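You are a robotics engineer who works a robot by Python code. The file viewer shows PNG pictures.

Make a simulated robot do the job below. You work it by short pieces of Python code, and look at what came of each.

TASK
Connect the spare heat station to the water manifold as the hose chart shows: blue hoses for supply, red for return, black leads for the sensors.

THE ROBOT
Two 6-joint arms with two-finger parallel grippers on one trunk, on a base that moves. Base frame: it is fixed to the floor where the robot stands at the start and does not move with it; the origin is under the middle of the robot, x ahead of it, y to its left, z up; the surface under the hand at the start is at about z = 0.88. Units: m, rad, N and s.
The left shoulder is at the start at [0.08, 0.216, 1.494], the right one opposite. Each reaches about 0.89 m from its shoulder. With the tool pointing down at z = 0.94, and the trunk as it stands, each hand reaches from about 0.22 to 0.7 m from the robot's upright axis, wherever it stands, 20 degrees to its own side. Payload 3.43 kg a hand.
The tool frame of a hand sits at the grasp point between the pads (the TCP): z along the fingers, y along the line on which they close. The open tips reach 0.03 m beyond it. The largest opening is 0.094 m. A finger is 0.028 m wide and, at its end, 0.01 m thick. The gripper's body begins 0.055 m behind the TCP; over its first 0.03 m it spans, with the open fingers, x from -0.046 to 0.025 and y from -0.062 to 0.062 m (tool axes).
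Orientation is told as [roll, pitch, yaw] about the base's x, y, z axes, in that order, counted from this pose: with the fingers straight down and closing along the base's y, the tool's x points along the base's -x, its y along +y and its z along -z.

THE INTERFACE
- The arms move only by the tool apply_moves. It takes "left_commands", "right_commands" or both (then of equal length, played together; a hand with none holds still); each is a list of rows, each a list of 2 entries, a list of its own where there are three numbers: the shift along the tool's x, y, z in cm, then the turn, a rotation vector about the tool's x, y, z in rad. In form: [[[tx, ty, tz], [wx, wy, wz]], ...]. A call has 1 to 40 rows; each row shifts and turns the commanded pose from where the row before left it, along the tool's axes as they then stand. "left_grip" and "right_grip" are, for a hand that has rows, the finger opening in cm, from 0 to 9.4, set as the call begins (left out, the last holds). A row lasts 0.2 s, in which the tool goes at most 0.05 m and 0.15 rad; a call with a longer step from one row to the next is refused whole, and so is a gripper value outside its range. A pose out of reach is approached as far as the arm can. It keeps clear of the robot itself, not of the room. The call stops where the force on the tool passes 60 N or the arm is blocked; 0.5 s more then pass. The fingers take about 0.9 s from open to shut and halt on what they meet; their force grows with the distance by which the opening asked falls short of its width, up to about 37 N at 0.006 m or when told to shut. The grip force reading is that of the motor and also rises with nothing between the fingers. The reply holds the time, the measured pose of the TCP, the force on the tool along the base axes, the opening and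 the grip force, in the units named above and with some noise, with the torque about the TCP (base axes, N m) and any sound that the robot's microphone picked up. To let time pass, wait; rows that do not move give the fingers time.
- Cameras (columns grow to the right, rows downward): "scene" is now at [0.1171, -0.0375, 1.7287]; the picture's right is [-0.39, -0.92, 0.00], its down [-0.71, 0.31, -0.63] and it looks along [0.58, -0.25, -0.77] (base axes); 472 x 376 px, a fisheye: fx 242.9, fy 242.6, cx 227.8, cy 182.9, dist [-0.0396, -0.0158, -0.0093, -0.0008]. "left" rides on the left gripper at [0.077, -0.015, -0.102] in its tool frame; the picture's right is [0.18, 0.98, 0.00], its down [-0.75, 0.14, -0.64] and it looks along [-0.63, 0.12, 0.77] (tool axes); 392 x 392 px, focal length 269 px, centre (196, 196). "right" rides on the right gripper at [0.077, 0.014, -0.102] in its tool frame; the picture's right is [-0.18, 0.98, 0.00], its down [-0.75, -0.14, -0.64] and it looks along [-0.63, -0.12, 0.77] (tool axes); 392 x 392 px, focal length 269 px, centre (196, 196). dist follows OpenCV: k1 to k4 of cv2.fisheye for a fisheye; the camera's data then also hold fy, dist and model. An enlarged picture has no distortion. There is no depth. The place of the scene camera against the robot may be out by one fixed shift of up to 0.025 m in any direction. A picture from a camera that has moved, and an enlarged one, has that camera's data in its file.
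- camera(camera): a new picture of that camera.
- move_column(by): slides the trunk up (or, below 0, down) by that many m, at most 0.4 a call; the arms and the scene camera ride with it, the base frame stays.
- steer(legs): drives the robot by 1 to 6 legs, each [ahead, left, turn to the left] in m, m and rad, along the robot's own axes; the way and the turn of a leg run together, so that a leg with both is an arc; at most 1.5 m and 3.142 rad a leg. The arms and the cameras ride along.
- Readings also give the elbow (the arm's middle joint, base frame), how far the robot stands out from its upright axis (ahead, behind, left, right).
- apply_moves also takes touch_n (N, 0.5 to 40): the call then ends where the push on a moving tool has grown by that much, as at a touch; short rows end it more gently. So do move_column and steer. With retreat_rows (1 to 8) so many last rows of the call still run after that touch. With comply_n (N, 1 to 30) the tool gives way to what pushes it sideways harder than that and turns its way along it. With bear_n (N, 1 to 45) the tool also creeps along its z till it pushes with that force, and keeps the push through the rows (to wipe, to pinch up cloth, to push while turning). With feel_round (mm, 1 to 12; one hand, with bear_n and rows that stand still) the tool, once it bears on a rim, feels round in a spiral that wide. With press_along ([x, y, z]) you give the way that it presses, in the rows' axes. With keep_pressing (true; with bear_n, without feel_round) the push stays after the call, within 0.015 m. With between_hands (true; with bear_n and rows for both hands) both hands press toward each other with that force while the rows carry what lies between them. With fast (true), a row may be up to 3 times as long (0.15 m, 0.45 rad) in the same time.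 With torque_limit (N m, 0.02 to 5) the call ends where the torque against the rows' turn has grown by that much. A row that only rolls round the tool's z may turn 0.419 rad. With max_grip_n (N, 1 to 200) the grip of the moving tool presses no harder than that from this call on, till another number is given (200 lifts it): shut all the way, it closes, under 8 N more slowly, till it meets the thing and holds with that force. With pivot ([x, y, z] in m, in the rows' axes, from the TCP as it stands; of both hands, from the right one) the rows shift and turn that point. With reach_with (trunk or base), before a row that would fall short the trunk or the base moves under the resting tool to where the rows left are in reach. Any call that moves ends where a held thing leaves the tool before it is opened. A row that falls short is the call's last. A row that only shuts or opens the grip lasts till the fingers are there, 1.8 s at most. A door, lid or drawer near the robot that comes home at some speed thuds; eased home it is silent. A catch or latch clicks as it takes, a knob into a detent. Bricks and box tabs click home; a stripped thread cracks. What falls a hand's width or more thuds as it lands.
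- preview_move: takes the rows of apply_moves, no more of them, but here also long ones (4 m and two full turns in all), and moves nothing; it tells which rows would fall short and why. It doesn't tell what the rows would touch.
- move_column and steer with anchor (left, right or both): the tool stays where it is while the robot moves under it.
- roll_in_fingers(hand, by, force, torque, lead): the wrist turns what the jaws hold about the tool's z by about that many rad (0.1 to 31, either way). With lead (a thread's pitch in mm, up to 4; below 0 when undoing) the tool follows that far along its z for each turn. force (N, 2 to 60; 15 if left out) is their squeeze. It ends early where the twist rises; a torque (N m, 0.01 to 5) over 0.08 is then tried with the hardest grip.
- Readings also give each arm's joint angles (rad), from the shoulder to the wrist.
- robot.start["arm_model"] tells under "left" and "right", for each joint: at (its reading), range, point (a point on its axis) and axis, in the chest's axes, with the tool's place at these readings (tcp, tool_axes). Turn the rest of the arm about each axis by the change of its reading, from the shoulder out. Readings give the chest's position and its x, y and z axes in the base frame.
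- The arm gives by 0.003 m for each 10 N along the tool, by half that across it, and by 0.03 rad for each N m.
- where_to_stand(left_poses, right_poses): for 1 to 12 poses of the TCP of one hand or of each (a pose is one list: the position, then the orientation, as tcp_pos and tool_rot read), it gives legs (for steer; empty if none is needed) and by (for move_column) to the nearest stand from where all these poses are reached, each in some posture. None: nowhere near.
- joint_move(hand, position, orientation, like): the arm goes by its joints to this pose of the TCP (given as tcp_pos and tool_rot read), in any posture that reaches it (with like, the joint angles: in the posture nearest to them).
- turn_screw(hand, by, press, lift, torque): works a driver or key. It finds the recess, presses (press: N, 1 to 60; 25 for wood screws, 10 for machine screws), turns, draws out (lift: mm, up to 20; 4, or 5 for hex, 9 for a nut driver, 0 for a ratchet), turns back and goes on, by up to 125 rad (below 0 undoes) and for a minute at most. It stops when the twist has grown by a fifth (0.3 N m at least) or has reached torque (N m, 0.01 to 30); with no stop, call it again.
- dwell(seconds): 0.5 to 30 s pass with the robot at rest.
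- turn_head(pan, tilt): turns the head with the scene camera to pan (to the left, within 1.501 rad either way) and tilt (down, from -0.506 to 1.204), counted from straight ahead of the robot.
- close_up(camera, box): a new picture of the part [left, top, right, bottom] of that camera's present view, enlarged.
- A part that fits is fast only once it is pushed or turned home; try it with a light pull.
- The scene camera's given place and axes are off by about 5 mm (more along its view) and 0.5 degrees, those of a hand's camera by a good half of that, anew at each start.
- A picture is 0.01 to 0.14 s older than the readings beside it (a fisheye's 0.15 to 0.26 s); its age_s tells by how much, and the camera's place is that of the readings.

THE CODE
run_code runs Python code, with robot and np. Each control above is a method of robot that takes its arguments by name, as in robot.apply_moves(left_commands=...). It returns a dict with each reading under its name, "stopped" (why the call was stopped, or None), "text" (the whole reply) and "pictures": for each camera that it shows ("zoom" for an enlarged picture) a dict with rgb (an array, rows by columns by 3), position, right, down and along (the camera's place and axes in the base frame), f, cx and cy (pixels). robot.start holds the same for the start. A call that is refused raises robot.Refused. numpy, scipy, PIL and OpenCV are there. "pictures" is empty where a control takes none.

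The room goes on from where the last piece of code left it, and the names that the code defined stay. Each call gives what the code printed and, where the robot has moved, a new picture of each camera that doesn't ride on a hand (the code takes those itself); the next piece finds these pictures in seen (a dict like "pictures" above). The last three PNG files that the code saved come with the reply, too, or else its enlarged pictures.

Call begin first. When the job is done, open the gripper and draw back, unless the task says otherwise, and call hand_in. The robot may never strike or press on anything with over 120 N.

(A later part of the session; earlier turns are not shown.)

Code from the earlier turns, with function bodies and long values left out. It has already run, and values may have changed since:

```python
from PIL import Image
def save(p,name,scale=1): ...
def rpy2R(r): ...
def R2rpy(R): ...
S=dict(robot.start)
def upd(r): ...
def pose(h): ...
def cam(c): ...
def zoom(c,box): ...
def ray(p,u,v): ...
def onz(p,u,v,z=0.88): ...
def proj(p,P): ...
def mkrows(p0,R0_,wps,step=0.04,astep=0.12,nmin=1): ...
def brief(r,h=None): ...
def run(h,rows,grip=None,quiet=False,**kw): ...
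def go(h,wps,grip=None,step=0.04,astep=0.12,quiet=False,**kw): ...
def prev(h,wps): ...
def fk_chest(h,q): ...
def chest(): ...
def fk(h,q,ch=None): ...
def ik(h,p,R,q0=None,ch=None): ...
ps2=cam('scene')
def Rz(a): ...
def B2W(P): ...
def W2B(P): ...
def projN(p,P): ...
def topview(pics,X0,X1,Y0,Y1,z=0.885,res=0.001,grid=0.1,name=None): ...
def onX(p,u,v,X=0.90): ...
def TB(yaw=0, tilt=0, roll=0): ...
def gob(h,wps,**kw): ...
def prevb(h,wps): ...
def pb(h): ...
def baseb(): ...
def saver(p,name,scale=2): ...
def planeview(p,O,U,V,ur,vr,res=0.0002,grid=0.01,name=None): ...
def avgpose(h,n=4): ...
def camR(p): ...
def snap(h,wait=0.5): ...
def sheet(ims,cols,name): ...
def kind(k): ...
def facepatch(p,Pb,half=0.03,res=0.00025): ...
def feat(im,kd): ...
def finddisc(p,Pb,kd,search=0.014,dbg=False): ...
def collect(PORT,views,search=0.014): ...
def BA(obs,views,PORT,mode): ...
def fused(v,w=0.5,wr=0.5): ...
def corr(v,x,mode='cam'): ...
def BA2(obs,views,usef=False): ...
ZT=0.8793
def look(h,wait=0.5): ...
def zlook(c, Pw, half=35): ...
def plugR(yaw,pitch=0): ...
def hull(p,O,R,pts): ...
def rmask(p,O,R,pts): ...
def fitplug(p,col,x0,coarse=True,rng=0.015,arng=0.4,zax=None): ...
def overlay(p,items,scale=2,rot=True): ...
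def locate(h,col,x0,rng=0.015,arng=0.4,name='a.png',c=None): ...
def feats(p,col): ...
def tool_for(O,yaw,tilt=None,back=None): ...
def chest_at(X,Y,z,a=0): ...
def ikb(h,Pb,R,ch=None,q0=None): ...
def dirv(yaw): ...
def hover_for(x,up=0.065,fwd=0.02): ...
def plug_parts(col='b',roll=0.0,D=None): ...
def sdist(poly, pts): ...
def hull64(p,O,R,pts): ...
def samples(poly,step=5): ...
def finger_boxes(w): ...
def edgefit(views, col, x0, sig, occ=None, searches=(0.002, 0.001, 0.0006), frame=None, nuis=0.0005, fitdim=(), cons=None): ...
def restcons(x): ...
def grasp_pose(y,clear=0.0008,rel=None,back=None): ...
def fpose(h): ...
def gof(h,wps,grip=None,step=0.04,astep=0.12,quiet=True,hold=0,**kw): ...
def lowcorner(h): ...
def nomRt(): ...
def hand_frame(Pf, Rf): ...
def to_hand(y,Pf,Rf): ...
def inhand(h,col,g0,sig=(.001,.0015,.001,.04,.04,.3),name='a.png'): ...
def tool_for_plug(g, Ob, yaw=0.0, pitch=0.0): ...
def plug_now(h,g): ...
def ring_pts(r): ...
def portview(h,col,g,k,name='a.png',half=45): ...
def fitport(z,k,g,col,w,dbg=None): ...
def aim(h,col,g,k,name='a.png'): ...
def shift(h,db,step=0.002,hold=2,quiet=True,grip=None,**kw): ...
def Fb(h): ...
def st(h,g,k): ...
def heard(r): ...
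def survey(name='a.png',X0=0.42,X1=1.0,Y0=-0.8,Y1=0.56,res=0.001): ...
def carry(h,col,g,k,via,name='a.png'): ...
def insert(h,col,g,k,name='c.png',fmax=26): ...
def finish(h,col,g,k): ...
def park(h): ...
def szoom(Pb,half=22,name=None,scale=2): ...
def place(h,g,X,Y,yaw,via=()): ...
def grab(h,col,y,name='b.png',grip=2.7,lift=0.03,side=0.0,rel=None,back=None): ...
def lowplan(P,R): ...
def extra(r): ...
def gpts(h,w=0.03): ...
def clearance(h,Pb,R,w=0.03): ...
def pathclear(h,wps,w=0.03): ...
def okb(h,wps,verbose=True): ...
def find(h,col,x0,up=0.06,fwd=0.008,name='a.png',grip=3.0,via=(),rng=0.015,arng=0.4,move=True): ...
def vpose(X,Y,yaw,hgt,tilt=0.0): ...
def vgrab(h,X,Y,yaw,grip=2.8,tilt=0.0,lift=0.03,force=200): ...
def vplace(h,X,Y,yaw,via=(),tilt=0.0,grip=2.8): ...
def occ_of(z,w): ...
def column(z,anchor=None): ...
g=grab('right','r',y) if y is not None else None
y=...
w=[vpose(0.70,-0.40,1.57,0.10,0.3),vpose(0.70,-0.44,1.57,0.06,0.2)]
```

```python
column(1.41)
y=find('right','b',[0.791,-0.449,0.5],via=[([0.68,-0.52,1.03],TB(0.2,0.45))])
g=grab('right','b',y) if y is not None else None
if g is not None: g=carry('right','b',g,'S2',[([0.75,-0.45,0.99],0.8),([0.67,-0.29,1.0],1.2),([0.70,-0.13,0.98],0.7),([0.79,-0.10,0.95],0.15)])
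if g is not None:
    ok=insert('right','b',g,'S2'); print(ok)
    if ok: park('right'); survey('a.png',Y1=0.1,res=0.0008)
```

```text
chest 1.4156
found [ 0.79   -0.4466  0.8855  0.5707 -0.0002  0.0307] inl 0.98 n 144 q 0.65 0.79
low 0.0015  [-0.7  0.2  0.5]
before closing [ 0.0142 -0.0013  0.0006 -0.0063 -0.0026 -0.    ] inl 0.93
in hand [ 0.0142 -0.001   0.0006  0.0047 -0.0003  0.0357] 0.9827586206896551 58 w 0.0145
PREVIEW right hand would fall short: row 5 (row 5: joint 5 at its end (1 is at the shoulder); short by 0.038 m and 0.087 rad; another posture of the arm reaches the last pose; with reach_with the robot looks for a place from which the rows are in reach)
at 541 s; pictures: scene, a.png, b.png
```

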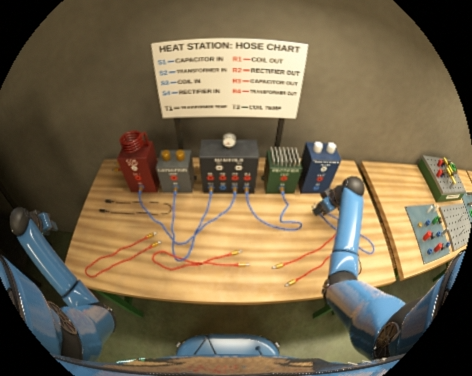

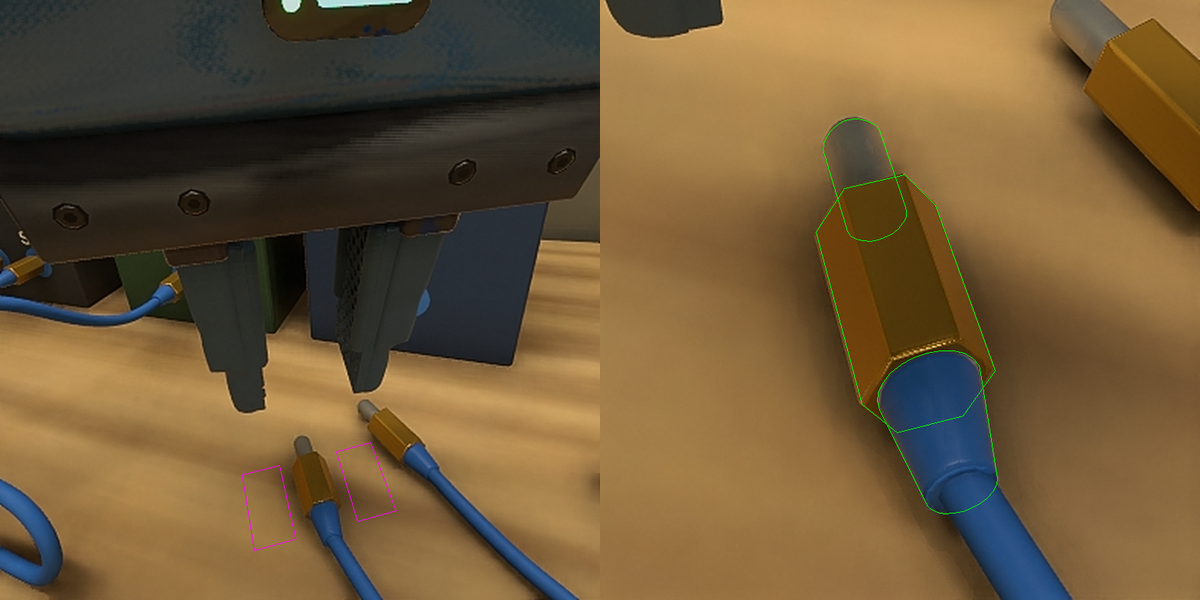

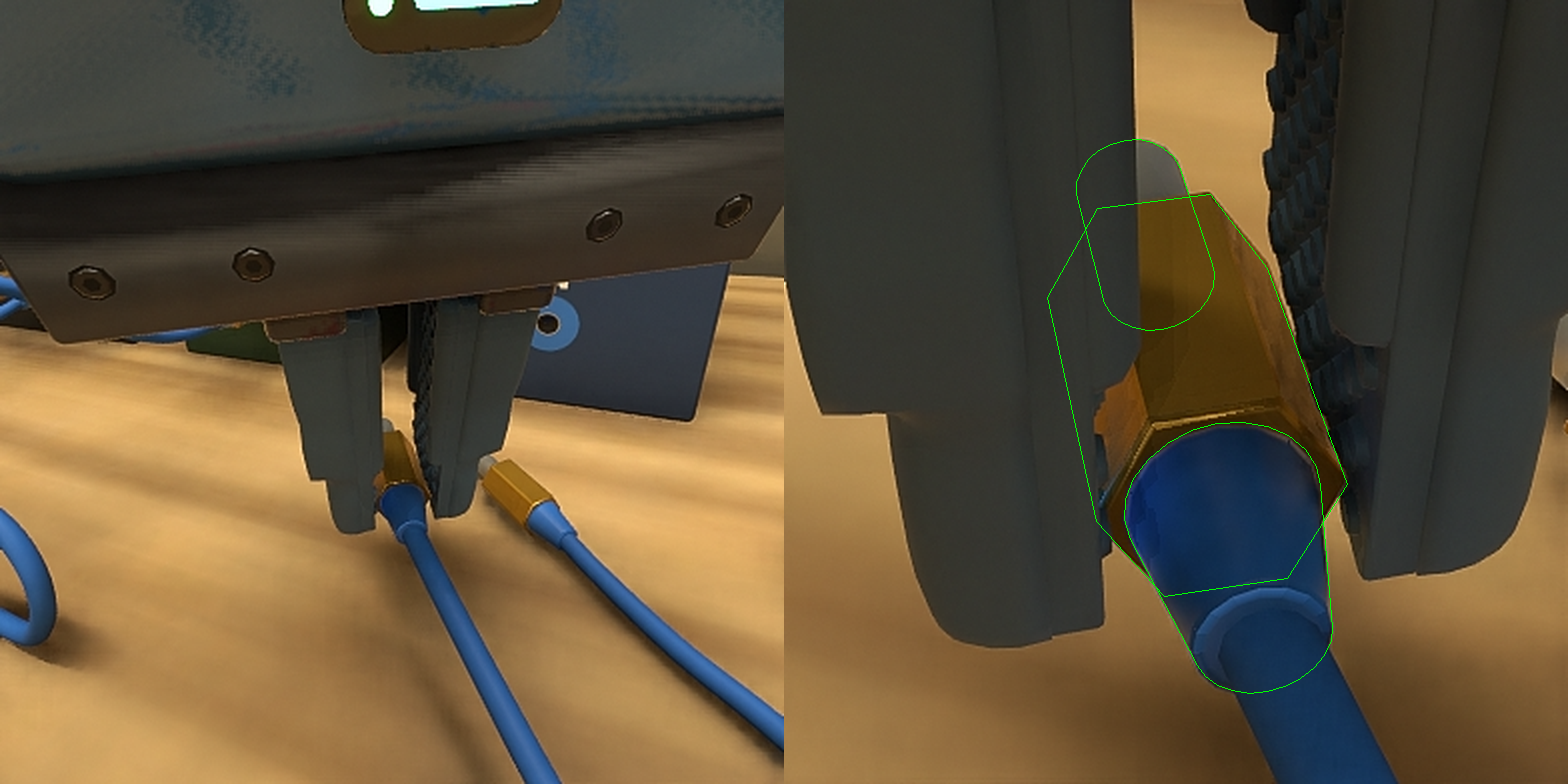

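```python
g=np.array([0.0142,-0.001,0.0006,0.0047,-0.0003,0.0357])
g2=carry('right','b',g,'S2',[([0.74,-0.45,0.98],0.7,0.15),([0.665,-0.29,0.98],0.9,0.2),([0.70,-0.13,0.97],0.7,0.1),([0.79,-0.10,0.95],0.15)])
if g2 is not None:
    ok=insert('right','b',g,'S2'); print(ok)
    if ok: park('right'); survey('a.png',Y1=0.1,res=0.0008)
```

```text
carried; F [-0.3  0.2 -1. ] w 0.0145 None
g [ 0.0142 -0.0009  0.0006  0.0045  0.0038 -0.001 ] inl 0.92 | port off [ 0.     -0.0001 -0.0001] q 0.95 vis 0.27 | port-tip [ 0.0144 -0.0004 -0.0007] yaw 0.005 pitch 0.004
g [ 0.0142 -0.001   0.0006  0.0034  0.0047  0.0133] inl 1.00 | port off [ 0.      0.     -0.0002] q 0.97 vis 0.20 | port-tip [ 0.0092 -0.0006 -0.0011] yaw 0.004 pitch 0.005
   >> heard: snap
-14.3:0(-1,-0) -13.2:0(0,-0) -10.3:-1(1,-4) -9.4:2(-0,-2) -7.9:6(-0,-2) -5.9:3(-1,-3) -4.8:4(-1,-3) -3.6:9(-1,-1) -3.3:13(-1,0) -2.9:14(-2,-0) 1.2:11(-1,-2)
  O-port [1.1701 0.1772 0.0639] yaw 0.003 pitch -0.007 F [-11.2  -1.   -2.3] M [-0.07  0.28 -0.04] w 0.0145
  O-port [ 1.5748 -0.1646 -0.6126] yaw 0.003 pitch 0.005 F [ 3.8 -0.2 -4.2] M [-0.01  0.05  0.02] w 0.0145
pull test HELD
True
at 572 s; pictures: scene, c.png, a.png
```

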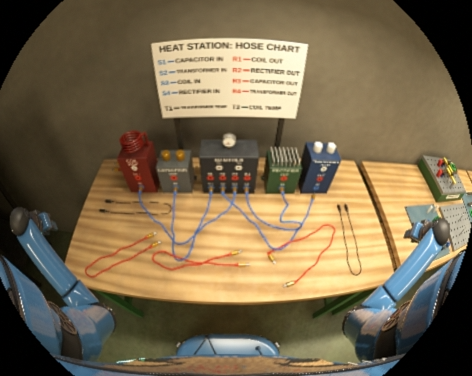

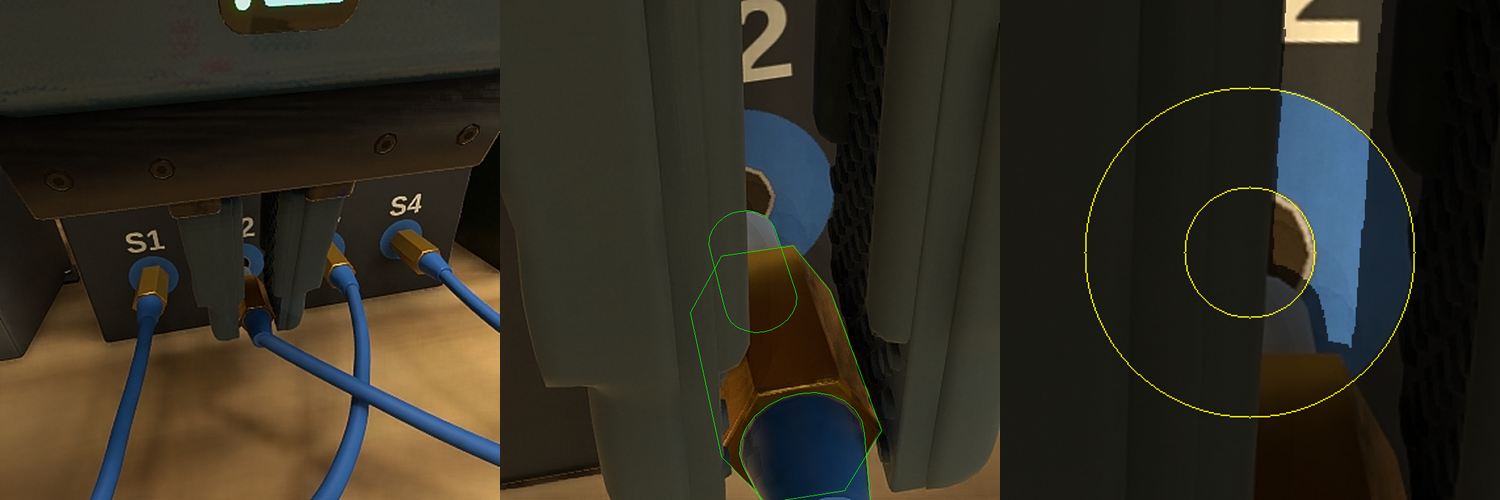

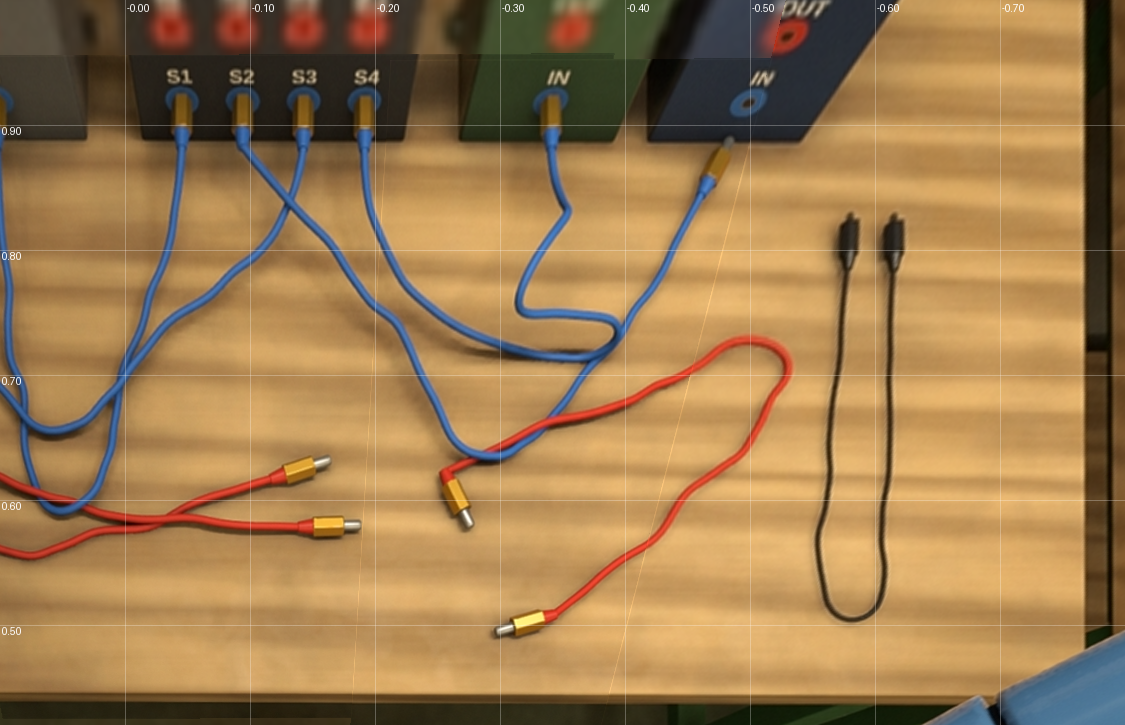

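```python
x0=[0.873,-0.478,-0.45]
print(clearance('right',*tool_for([x0[0],x0[1],ZT+0.007],x0[2])))
w=[([0.72,-0.50,1.03],TB(-0.2,0.45)),hover_for([0.855,-0.47,-0.3],0.065,0.0)]
if okb('right',w):
    gof('right',w,grip=3.0,hold=1)
    y=find('right','b',x0,move=False)
    if y is not None: print(clearance('right',*grasp_pose(y)))
```

```text
0.005688783454017243
found [ 0.8758 -0.4736  0.8855 -0.4762 -0.0032 -0.0155] inl 0.98 n 117 q 0.46 0.74
0.002153120012901577
at 575 s; pictures: scene, a.png
```

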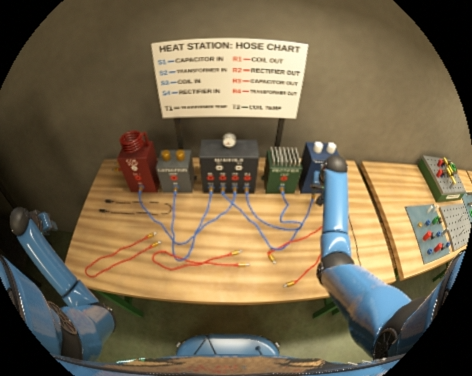

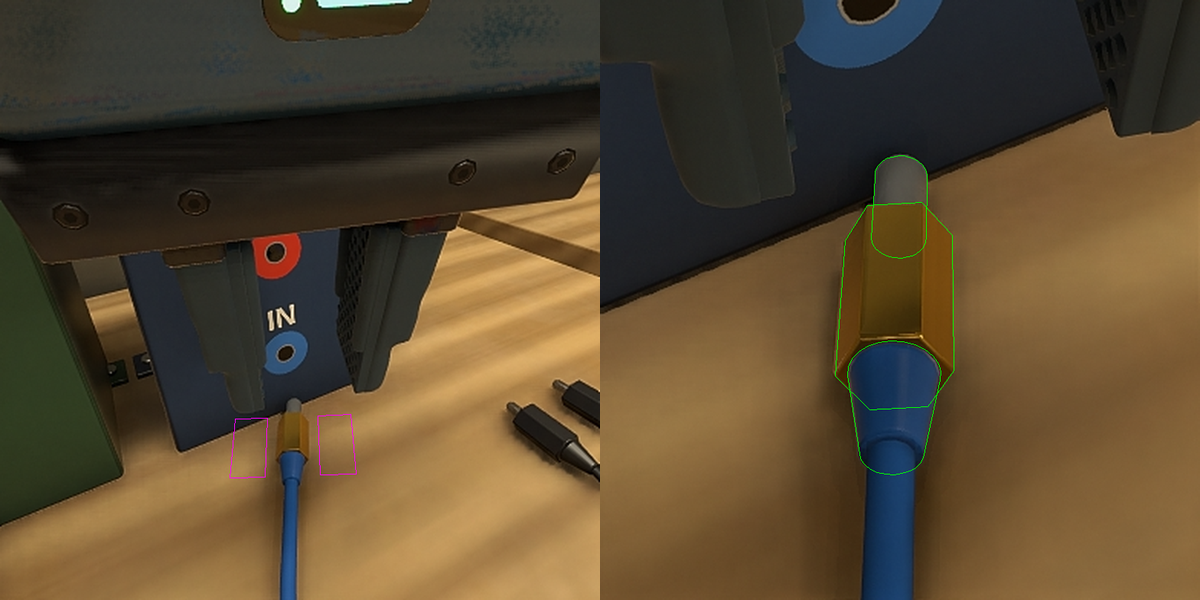

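```python
w=[vpose(0.80,-0.44,-0.48,0.07,0.2)]
if okb('right',w): gof('right',w)
if vgrab('right',0.8207,-0.4455,-0.48,grip=2.2,force=12,lift=0.015,tilt=0.08):
    print(vplace('right',0.78,-0.462,-0.35,via=[(0.79,-0.45,-0.45,0.02)],tilt=0.08))
    y=find('right','b',[0.838,-0.483,-0.35],rng=0.02)
```

```text
low 0.0016
w 0.0056 13.3
True
found [ 0.8313 -0.5004  0.8856 -0.757  -0.0106 -0.0449] inl 0.96 n 141 q 0.58 0.78
at 591 s; pictures: scene, a.png
```

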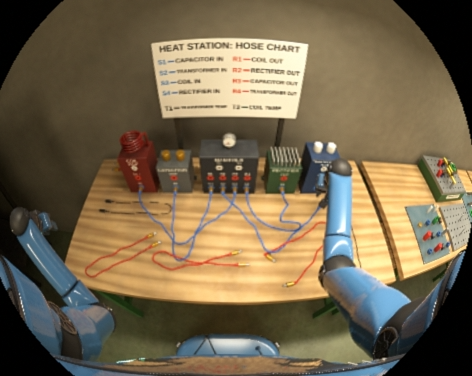

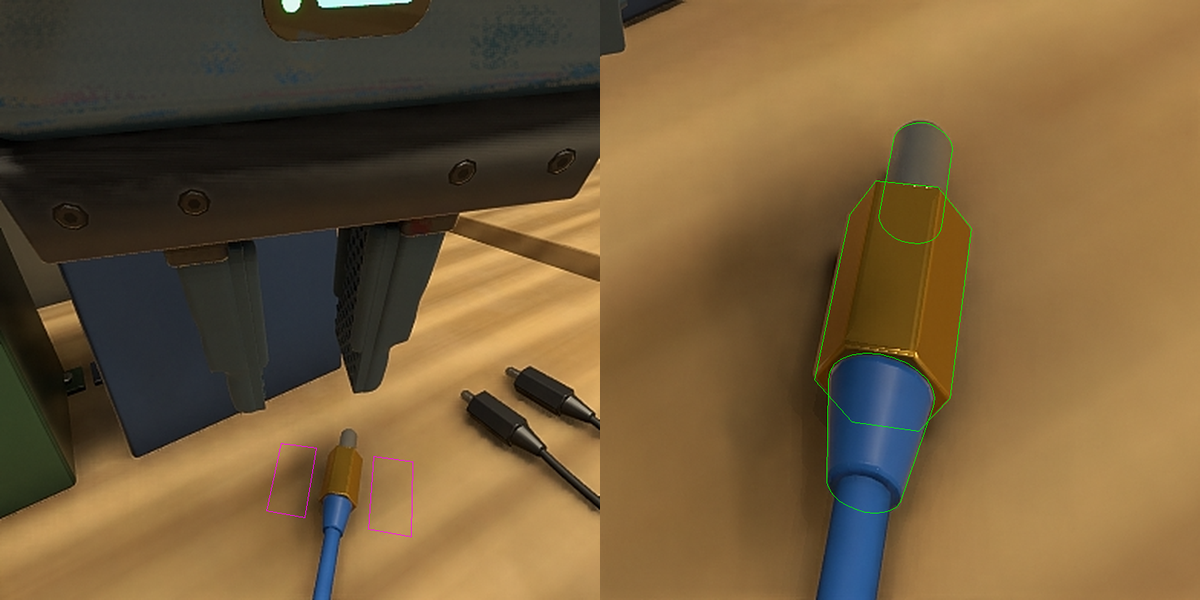

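```python
def connect(h,col,y,k,via,**kw):
    global g
    g=grab(h,col,y,**kw)
    if g is None: return False
    if carry(h,col,g,k,via) is None: return False
    ok=insert(h,col,g,k); print(k,ok); return ok
if connect('right','b',y,'tr_in',[([0.825,-0.485,0.93],-0.2)]):
    park('right'); survey('a.png')
```

```text
low 0.0002 touch [-0.   0.4  1.8]
before closing [ 0.015  -0.0019  0.0017 -0.0016 -0.0011 -0.0064] inl 0.84
in hand [ 0.0151 -0.0007  0.0012  0.0168  0.0057  0.0455] 0.9259259259259259 54 w 0.0145
carried; F [ 0.1  0.4 -0.6] w 0.0144 None
g [ 0.0151 -0.0009  0.0013  0.007   0.0075  0.0527] inl 1.00 | port off [0.     0.     0.0007] q 0.97 vis 0.27 | port-tip [0.0168 0.0009 0.0005] yaw -0.013 pitch 0.005
g [ 0.0151 -0.0009  0.0013  0.004   0.0073  0.0511] inl 1.00 | port off [ 0.     -0.0009  0.0003] q 0.97 vis 0.21 | port-tip [ 0.008  -0.0008  0.    ] yaw -0.017 pitch 0.005
   >> heard: snap
-14.5:-1(0,-1) -12.1:0(-0,-1) -11.9:1(1,0) -10.2:3(2,0) -9.1:5(1,1) -6.4:3(3,1) -5.6:6(2,2) -6.1:7(2,2) -4.7:11(2,2) -5.2:13(3,2) 0.0:11(2,1)
  O-port [ 0.0446  0.3327 -0.5682] yaw -0.011 pitch -0.007 F [-10.8   2.1   0.6] M [0.04 0.23 0.01] w 0.0144
  O-port [ 0.9228 -0.0826 -0.6947] yaw -0.014 pitch 0.009 F [ 5.6  0.9 -1.2] M [ 0.02 -0.12  0.03] w 0.0144
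pull test HELD
tr_in True
at 626 s; pictures: scene, b.png, c.png, a.png
```

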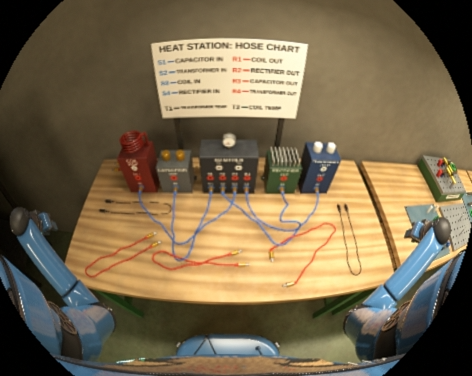

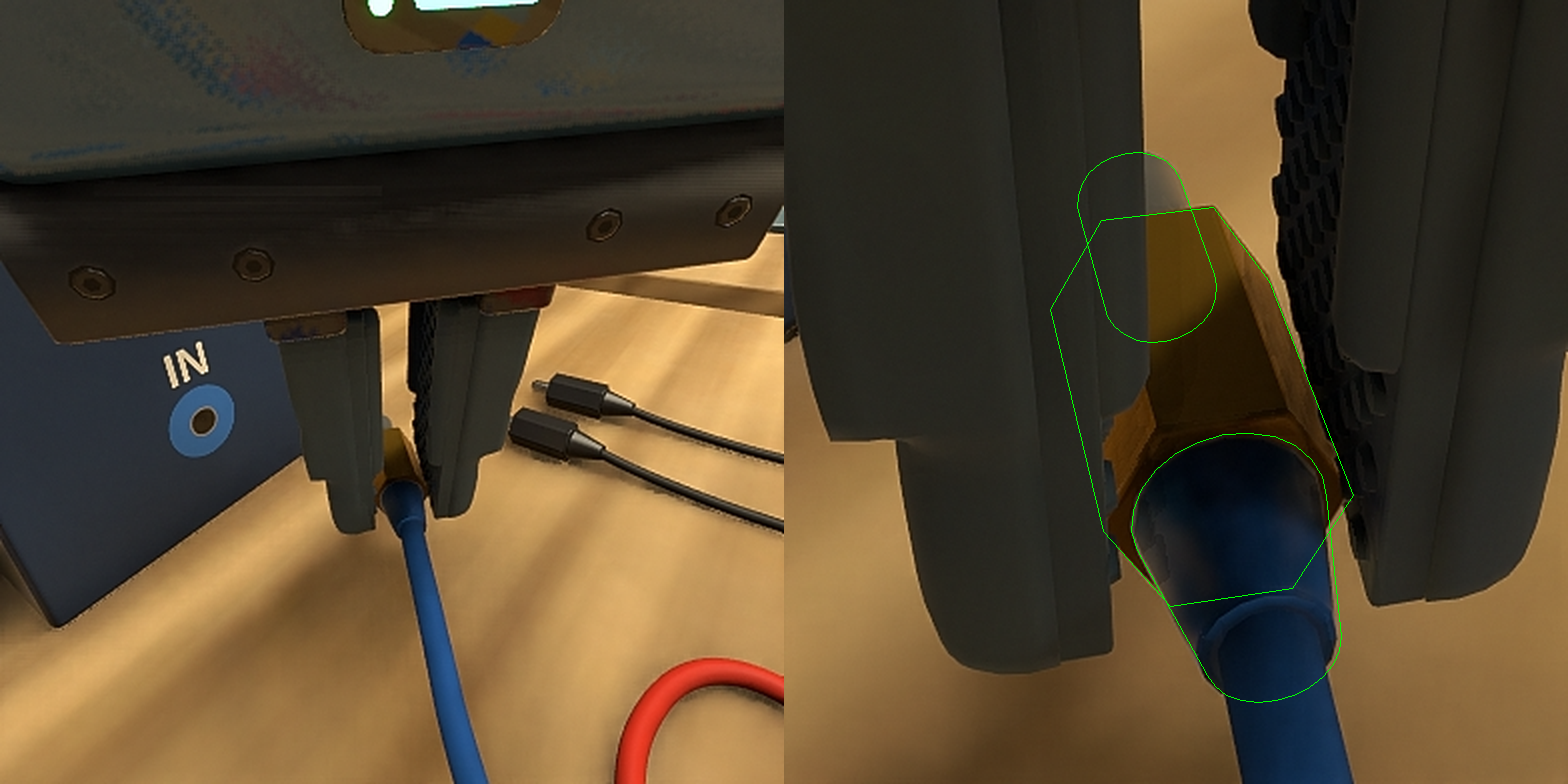

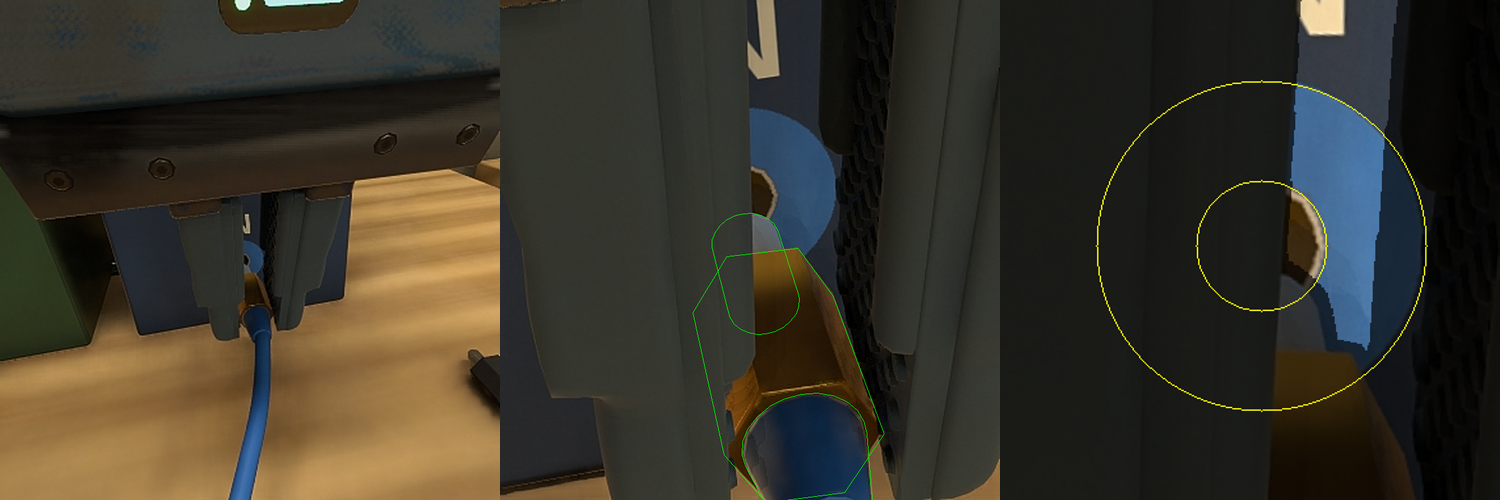

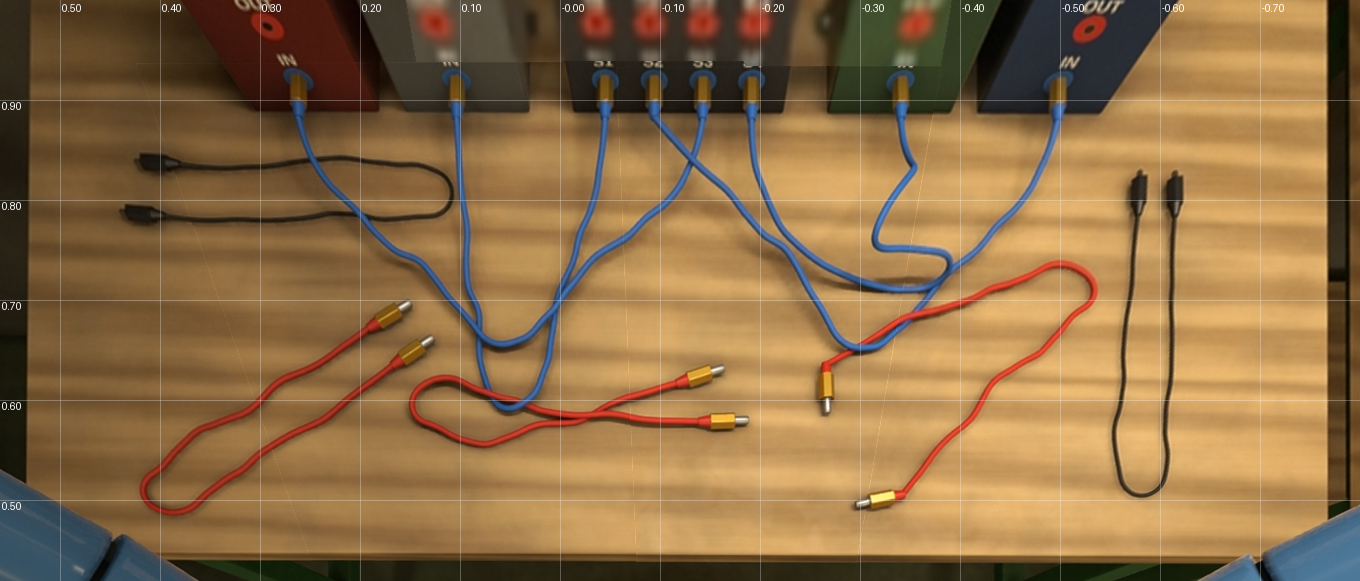

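```python
gof('left',[([0.50,0.30,1.10],TB(0.3,0.7))])
upd(robot.turn_head(pan=0.9,tilt=0.8)); p1=cam('scene'); save(p1,'a.png',2)
upd(robot.turn_head(pan=0.0,tilt=0.85))
# look under the bench with the right hand camera
w=[([0.40,-0.60,1.05],TB(-0.3,0.55)),([0.36,-0.40,0.98],TB(0.9,0.35))]
if okb('right',w): gof('right',w,grip=9.0,hold=1); c=look('right'); saver(c,'b.png')
print(S['stands out'])
for n,uv in dict(legL=(325,598),legR=(647,592),legLb=(306,570),legRb=(672,560)).items(): print(n,W2B(onz(ps2,uv[0]/2,uv[1]/2,0.0)))
```

```text
>> left hand out of reach, approached as far as the arm can: row 5 (row 5: joint 3 at its end (1 is at the should
PREVIEW right hand would fall short: row 5, 6, 7, 8, 9 (row 5: the arm would meet the robot's body; short by 0.005 m and 0.035 rad; no clear posture reaches the last pose from here; it does with the base -0.2 m ahead and 0.0 to the left; with reach_with the robot looks for a place from which the rows are in reach)
[0.419, 0.384, 0.46, 0.651]
legL [0.5182 0.4754 0.    ]
legR [ 0.5112 -0.72    0.    ]
legLb [0.6238 0.5612 0.    ]
legRb [ 0.6296 -0.8489  0.    ]
at 630 s; pictures: scene, a.png
```

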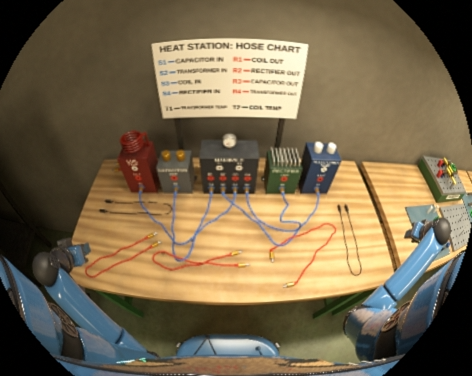

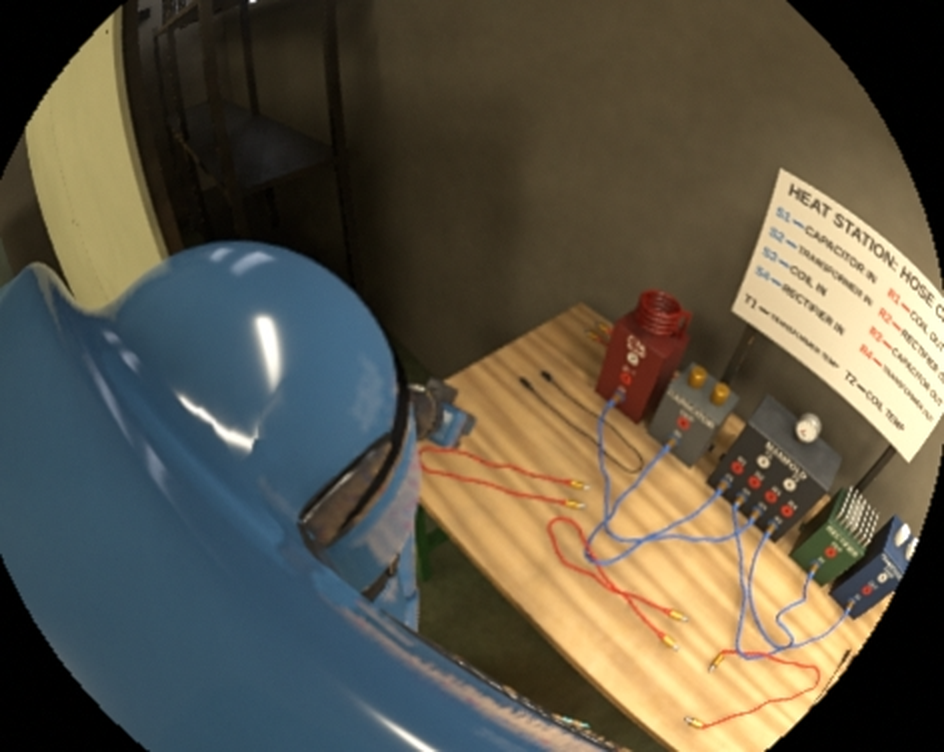

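```python
y=find('left','r',[0.579,-0.176,-1.57],via=[([0.60,0.10,1.03],TB(-0.6,0.5))])
if y is not None and connect('left','r',y,'R3',[([0.63,-0.16,0.96],-1.0),([0.72,-0.145,0.99],-0.3)]):
    park('left'); survey('a.png',Y0=-0.45,res=0.0008)
```

```text
found [ 0.5808 -0.1743  0.8857 -1.5315 -0.0125 -0.    ] inl 0.95 n 152 q 0.06 0.27
low 0.0013  [-0.   0.4  0.4]
before closing [ 0.016   0.0004  0.0005 -0.0026  0.0033  0.0022] inl 0.93
in hand [ 0.0161 -0.0005  0.0007  0.0063 -0.0009  0.0053] 0.796875 64 w 0.0143
carried; F [-0.4  0.9 -0.9] w 0.0143 None
g [ 0.016  -0.0005  0.0007 -0.0101  0.0168  0.0107] inl 0.85 | port off [0.     0.0005 0.0003] q 0.95 vis 0.30 | port-tip [0.0158 0.001  0.0008] yaw -0.027 pitch 0.020
g [ 0.016  -0.0006  0.0008 -0.0109  0.021   0.0227] inl 0.87 | port off [ 0.      0.0003 -0.0009] q 0.97 vis 0.21 | port-tip [ 0.0081  0.0007 -0.0004] yaw -0.028 pitch 0.025
   >> heard: snap
-15.5:0(-0,-0) -13.2:0(1,-0) -11.0:0(1,-1) -9.9:2(1,-1) -9.5:4(0,-1) -7.6:6(1,-0) -5.7:5(0,-1) -3.6:8(2,-0) -3.8:10(1,-2) -3.9:12(0,-0) 0.8:11(0,-1)
  O-port [ 0.7816  0.6469 -0.5865] yaw -0.024 pitch 0.008 F [-11.4   0.1  -1.2] M [0.01 0.33 0.01] w 0.0143
  O-port [-0.1263  0.9982 -1.3088] yaw -0.025 pitch 0.028 F [ 6.4 -0.2 -2.6] M [-0.03 -0.08 -0.01] w 0.0143
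pull test HELD
R3 True
at 670 s; pictures: scene, b.png, c.png, a.png
```

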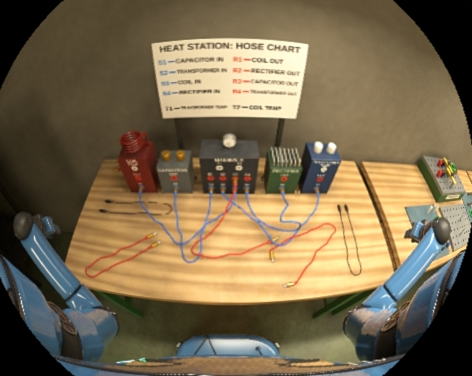

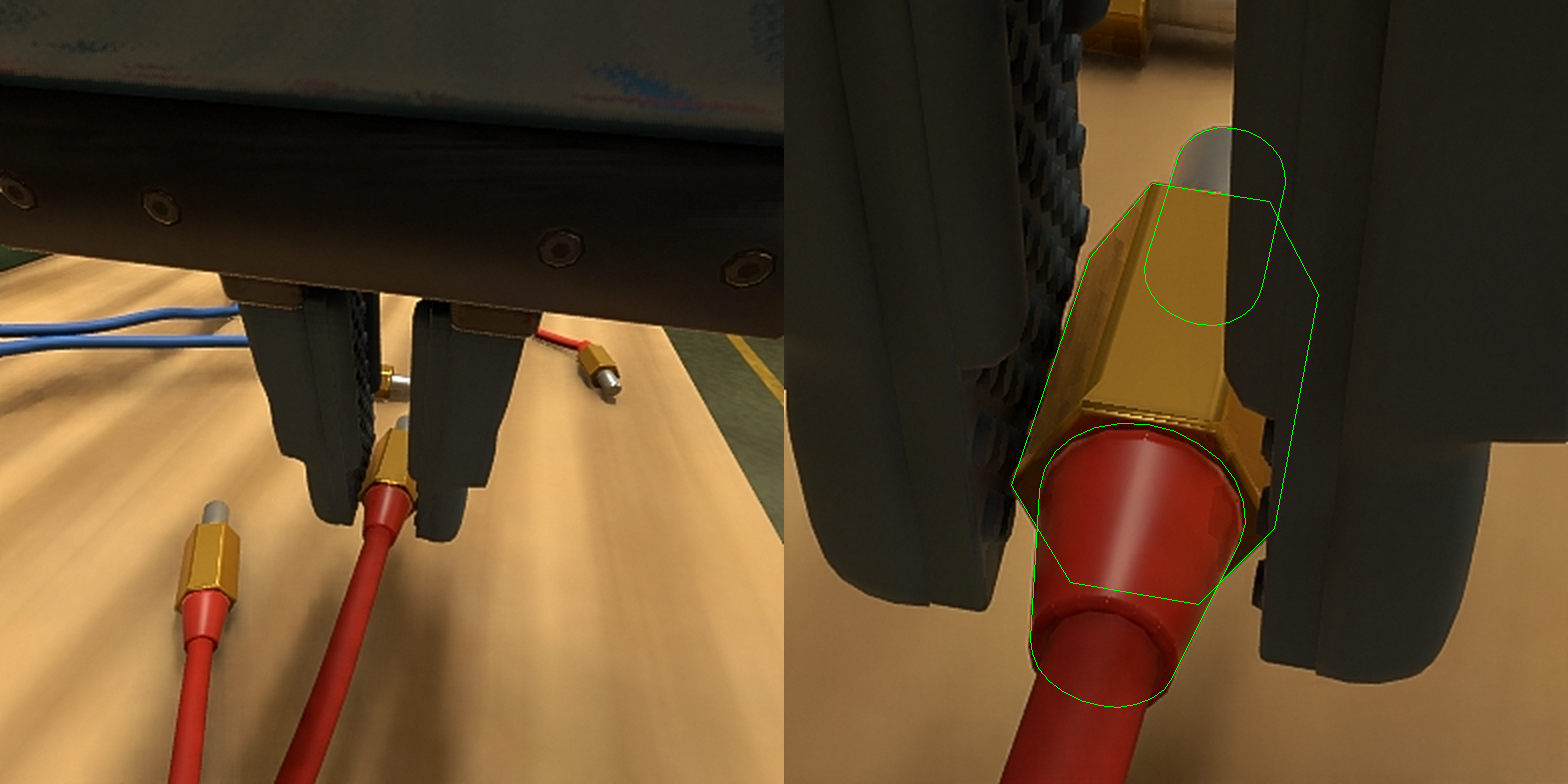

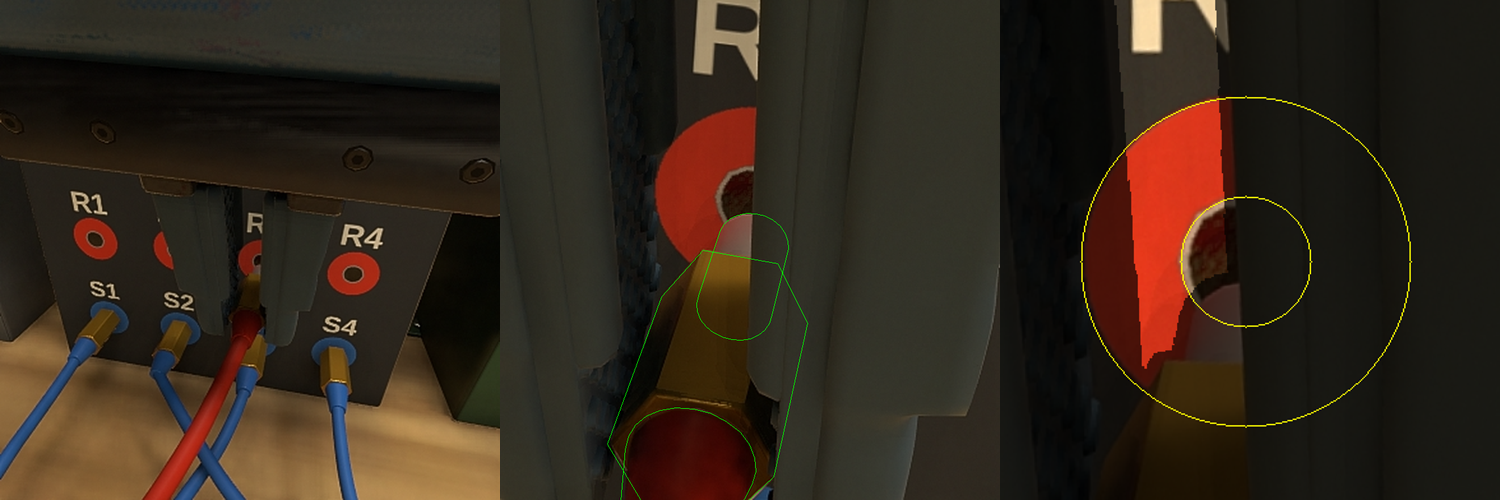

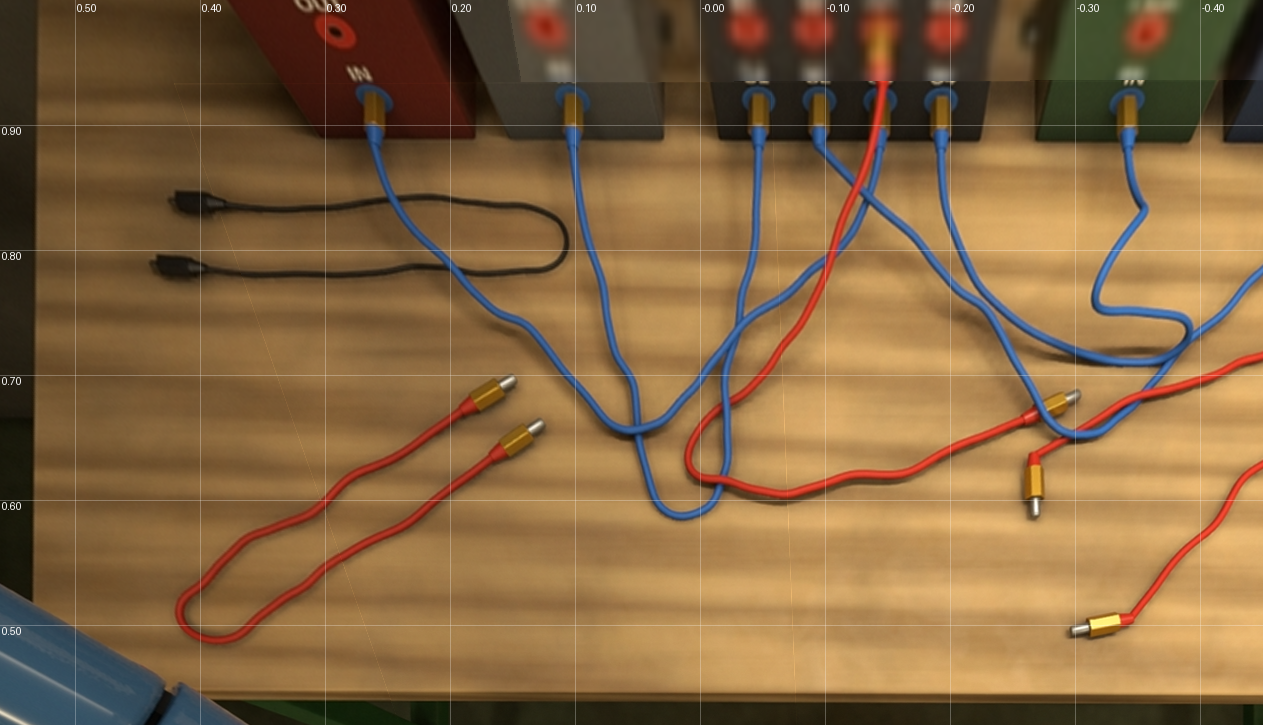

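```python
def peek(h,X,Y,yaw,name='a.png',via=(),tilt=0.2,half=0.06,hgt=0.06,grip=None):
    w=list(via)+[vpose(X+0.005*np.cos(yaw),Y+0.005*np.sin(yaw),yaw,hgt,tilt)]
    if not okb(h,w): return None
    gof(h,w,hold=1,grip=grip); c=look(h)
    a=topview([c],X-half,X+half,Y-half,Y+half,z=ZT+0.003,res=half*2/600,grid=0.01)
    sheet([overlay(c,[],2).resize((600,600),Image.LANCZOS),a],2,name); return c
column(1.47)
c=peek('left',0.628,-0.18,-1.2,via=[([0.60,0.10,1.03],TB(-0.6,0.5))],grip=6)
```

```text
chest 1.4702
at 676 s; pictures: scene, a.png
```

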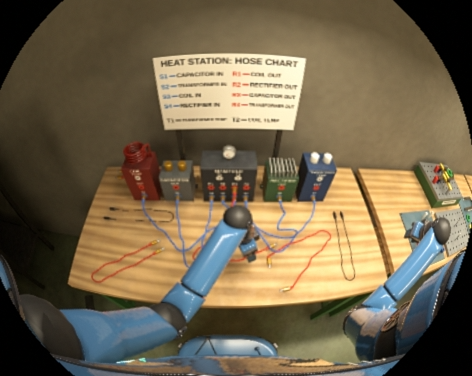

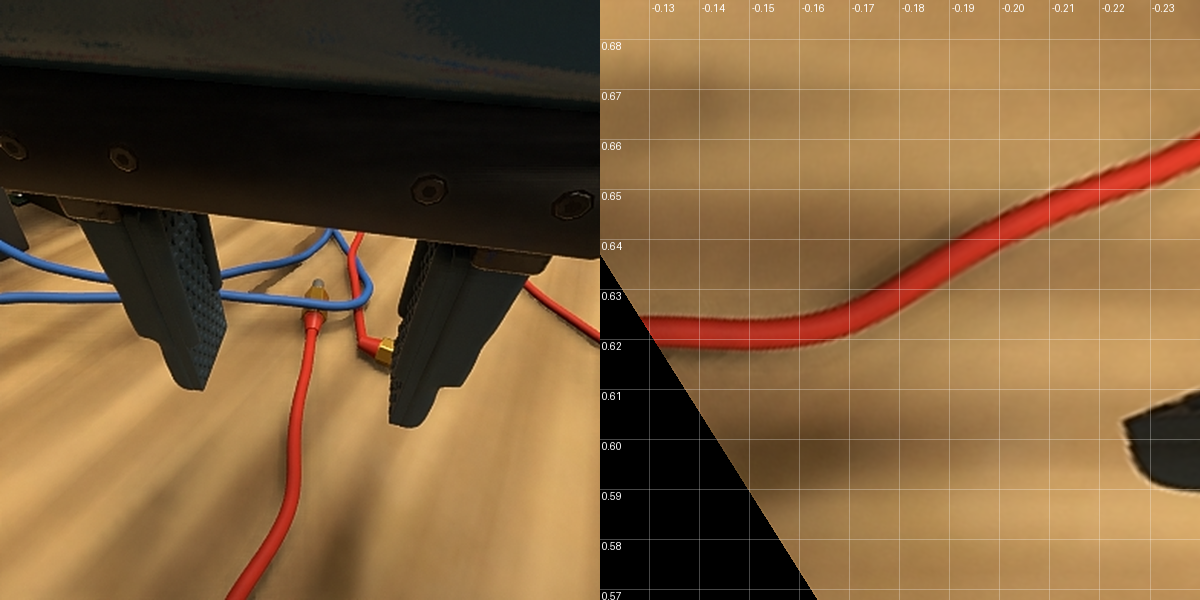

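```python
if vgrab('left',0.642,-0.20,-1.15,grip=2.2,force=12,lift=0.004,tilt=0.05):
    print(vplace('left',0.588,-0.105,-1.25,via=[(0.61,-0.135,-1.15,0.008)],tilt=0.05))
    y=find('left','r',[0.62,-0.197,-1.25],rng=0.025)
```

```text
low 0.0014
w 0.0057 13.3
True
found [ 0.6097 -0.1955  0.8872  0.0887  0.0364 -0.0999] inl 0.87 n 104 q 0.43 0.63
at 691 s; pictures: scene, a.png
```

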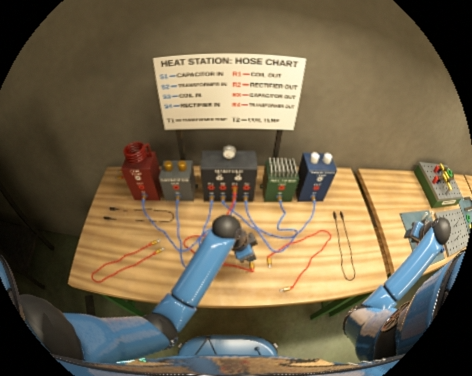

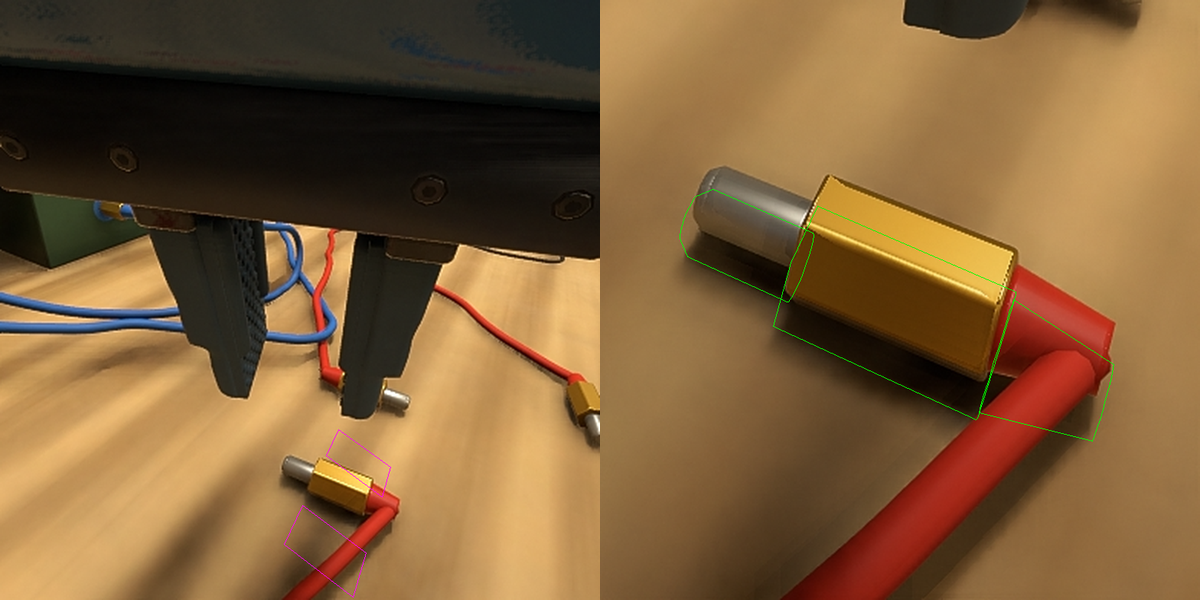

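```python
y=find('left','r',[0.61,-0.198,0.09],rng=0.005)
```

```text
found [ 0.6134 -0.2003  0.8856  0.0888  0.0003 -0.0006] inl 0.95 n 146 q 0.73 0.84
at 695 s; pictures: scene, a.png
```

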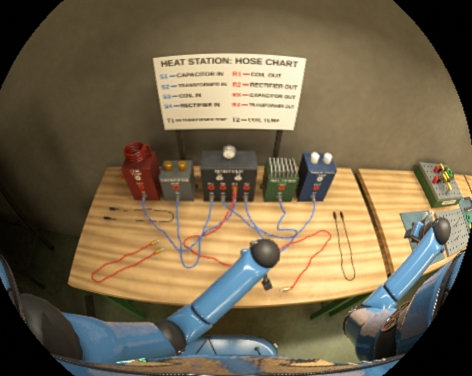

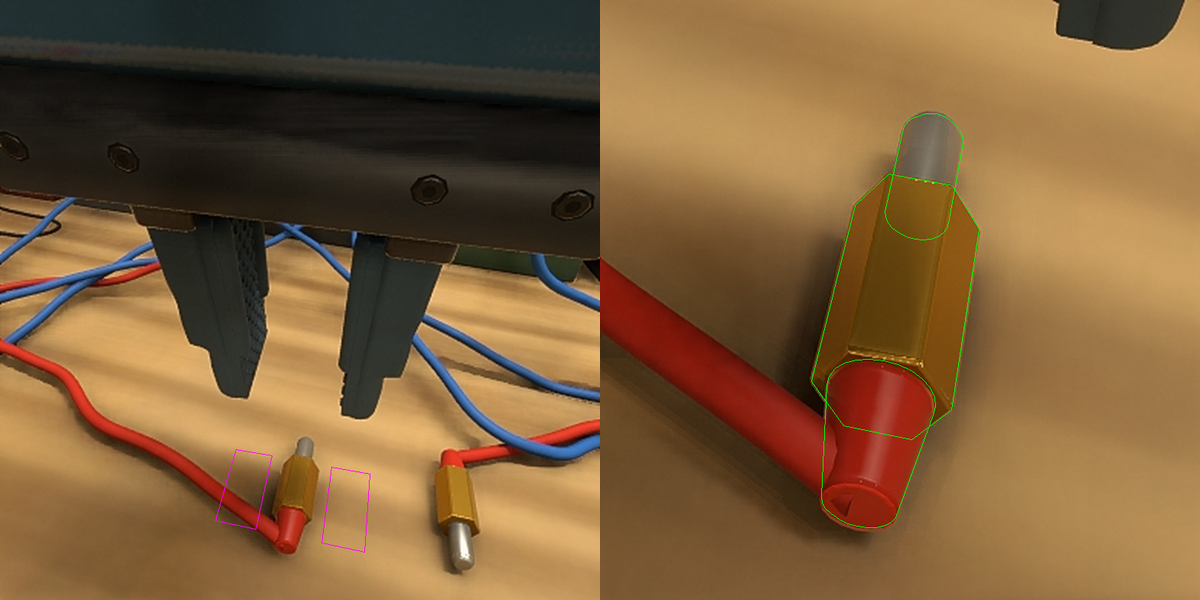

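```python
g=grab('left','r',y,back=0.002,grip=2.4,lift=0.015)
if g is not None:
    print(place('left',g,0.555,-0.235,-1.55,via=[([0.60,-0.225,0.905],-0.8)]))
    y=find('left','r',[0.555,-0.235,-1.55],name='c.png')
```

```text
low 0.0004  [-0.  -0.3 -0.6]
before closing [ 0.0011 -0.001   0.0007 -0.0054 -0.009   0.0147] inl 0.88
in hand [ 0.0013 -0.0006  0.0003 -0.001  -0.0084 -0.0056] 0.7948717948717948 117 w 0.0144
True
found [ 0.5547 -0.2345  0.8854 -1.55   -0.0054 -0.    ] inl 0.93 n 151 q 0.06 0.26
at 711 s; pictures: scene, b.png, c.png
```

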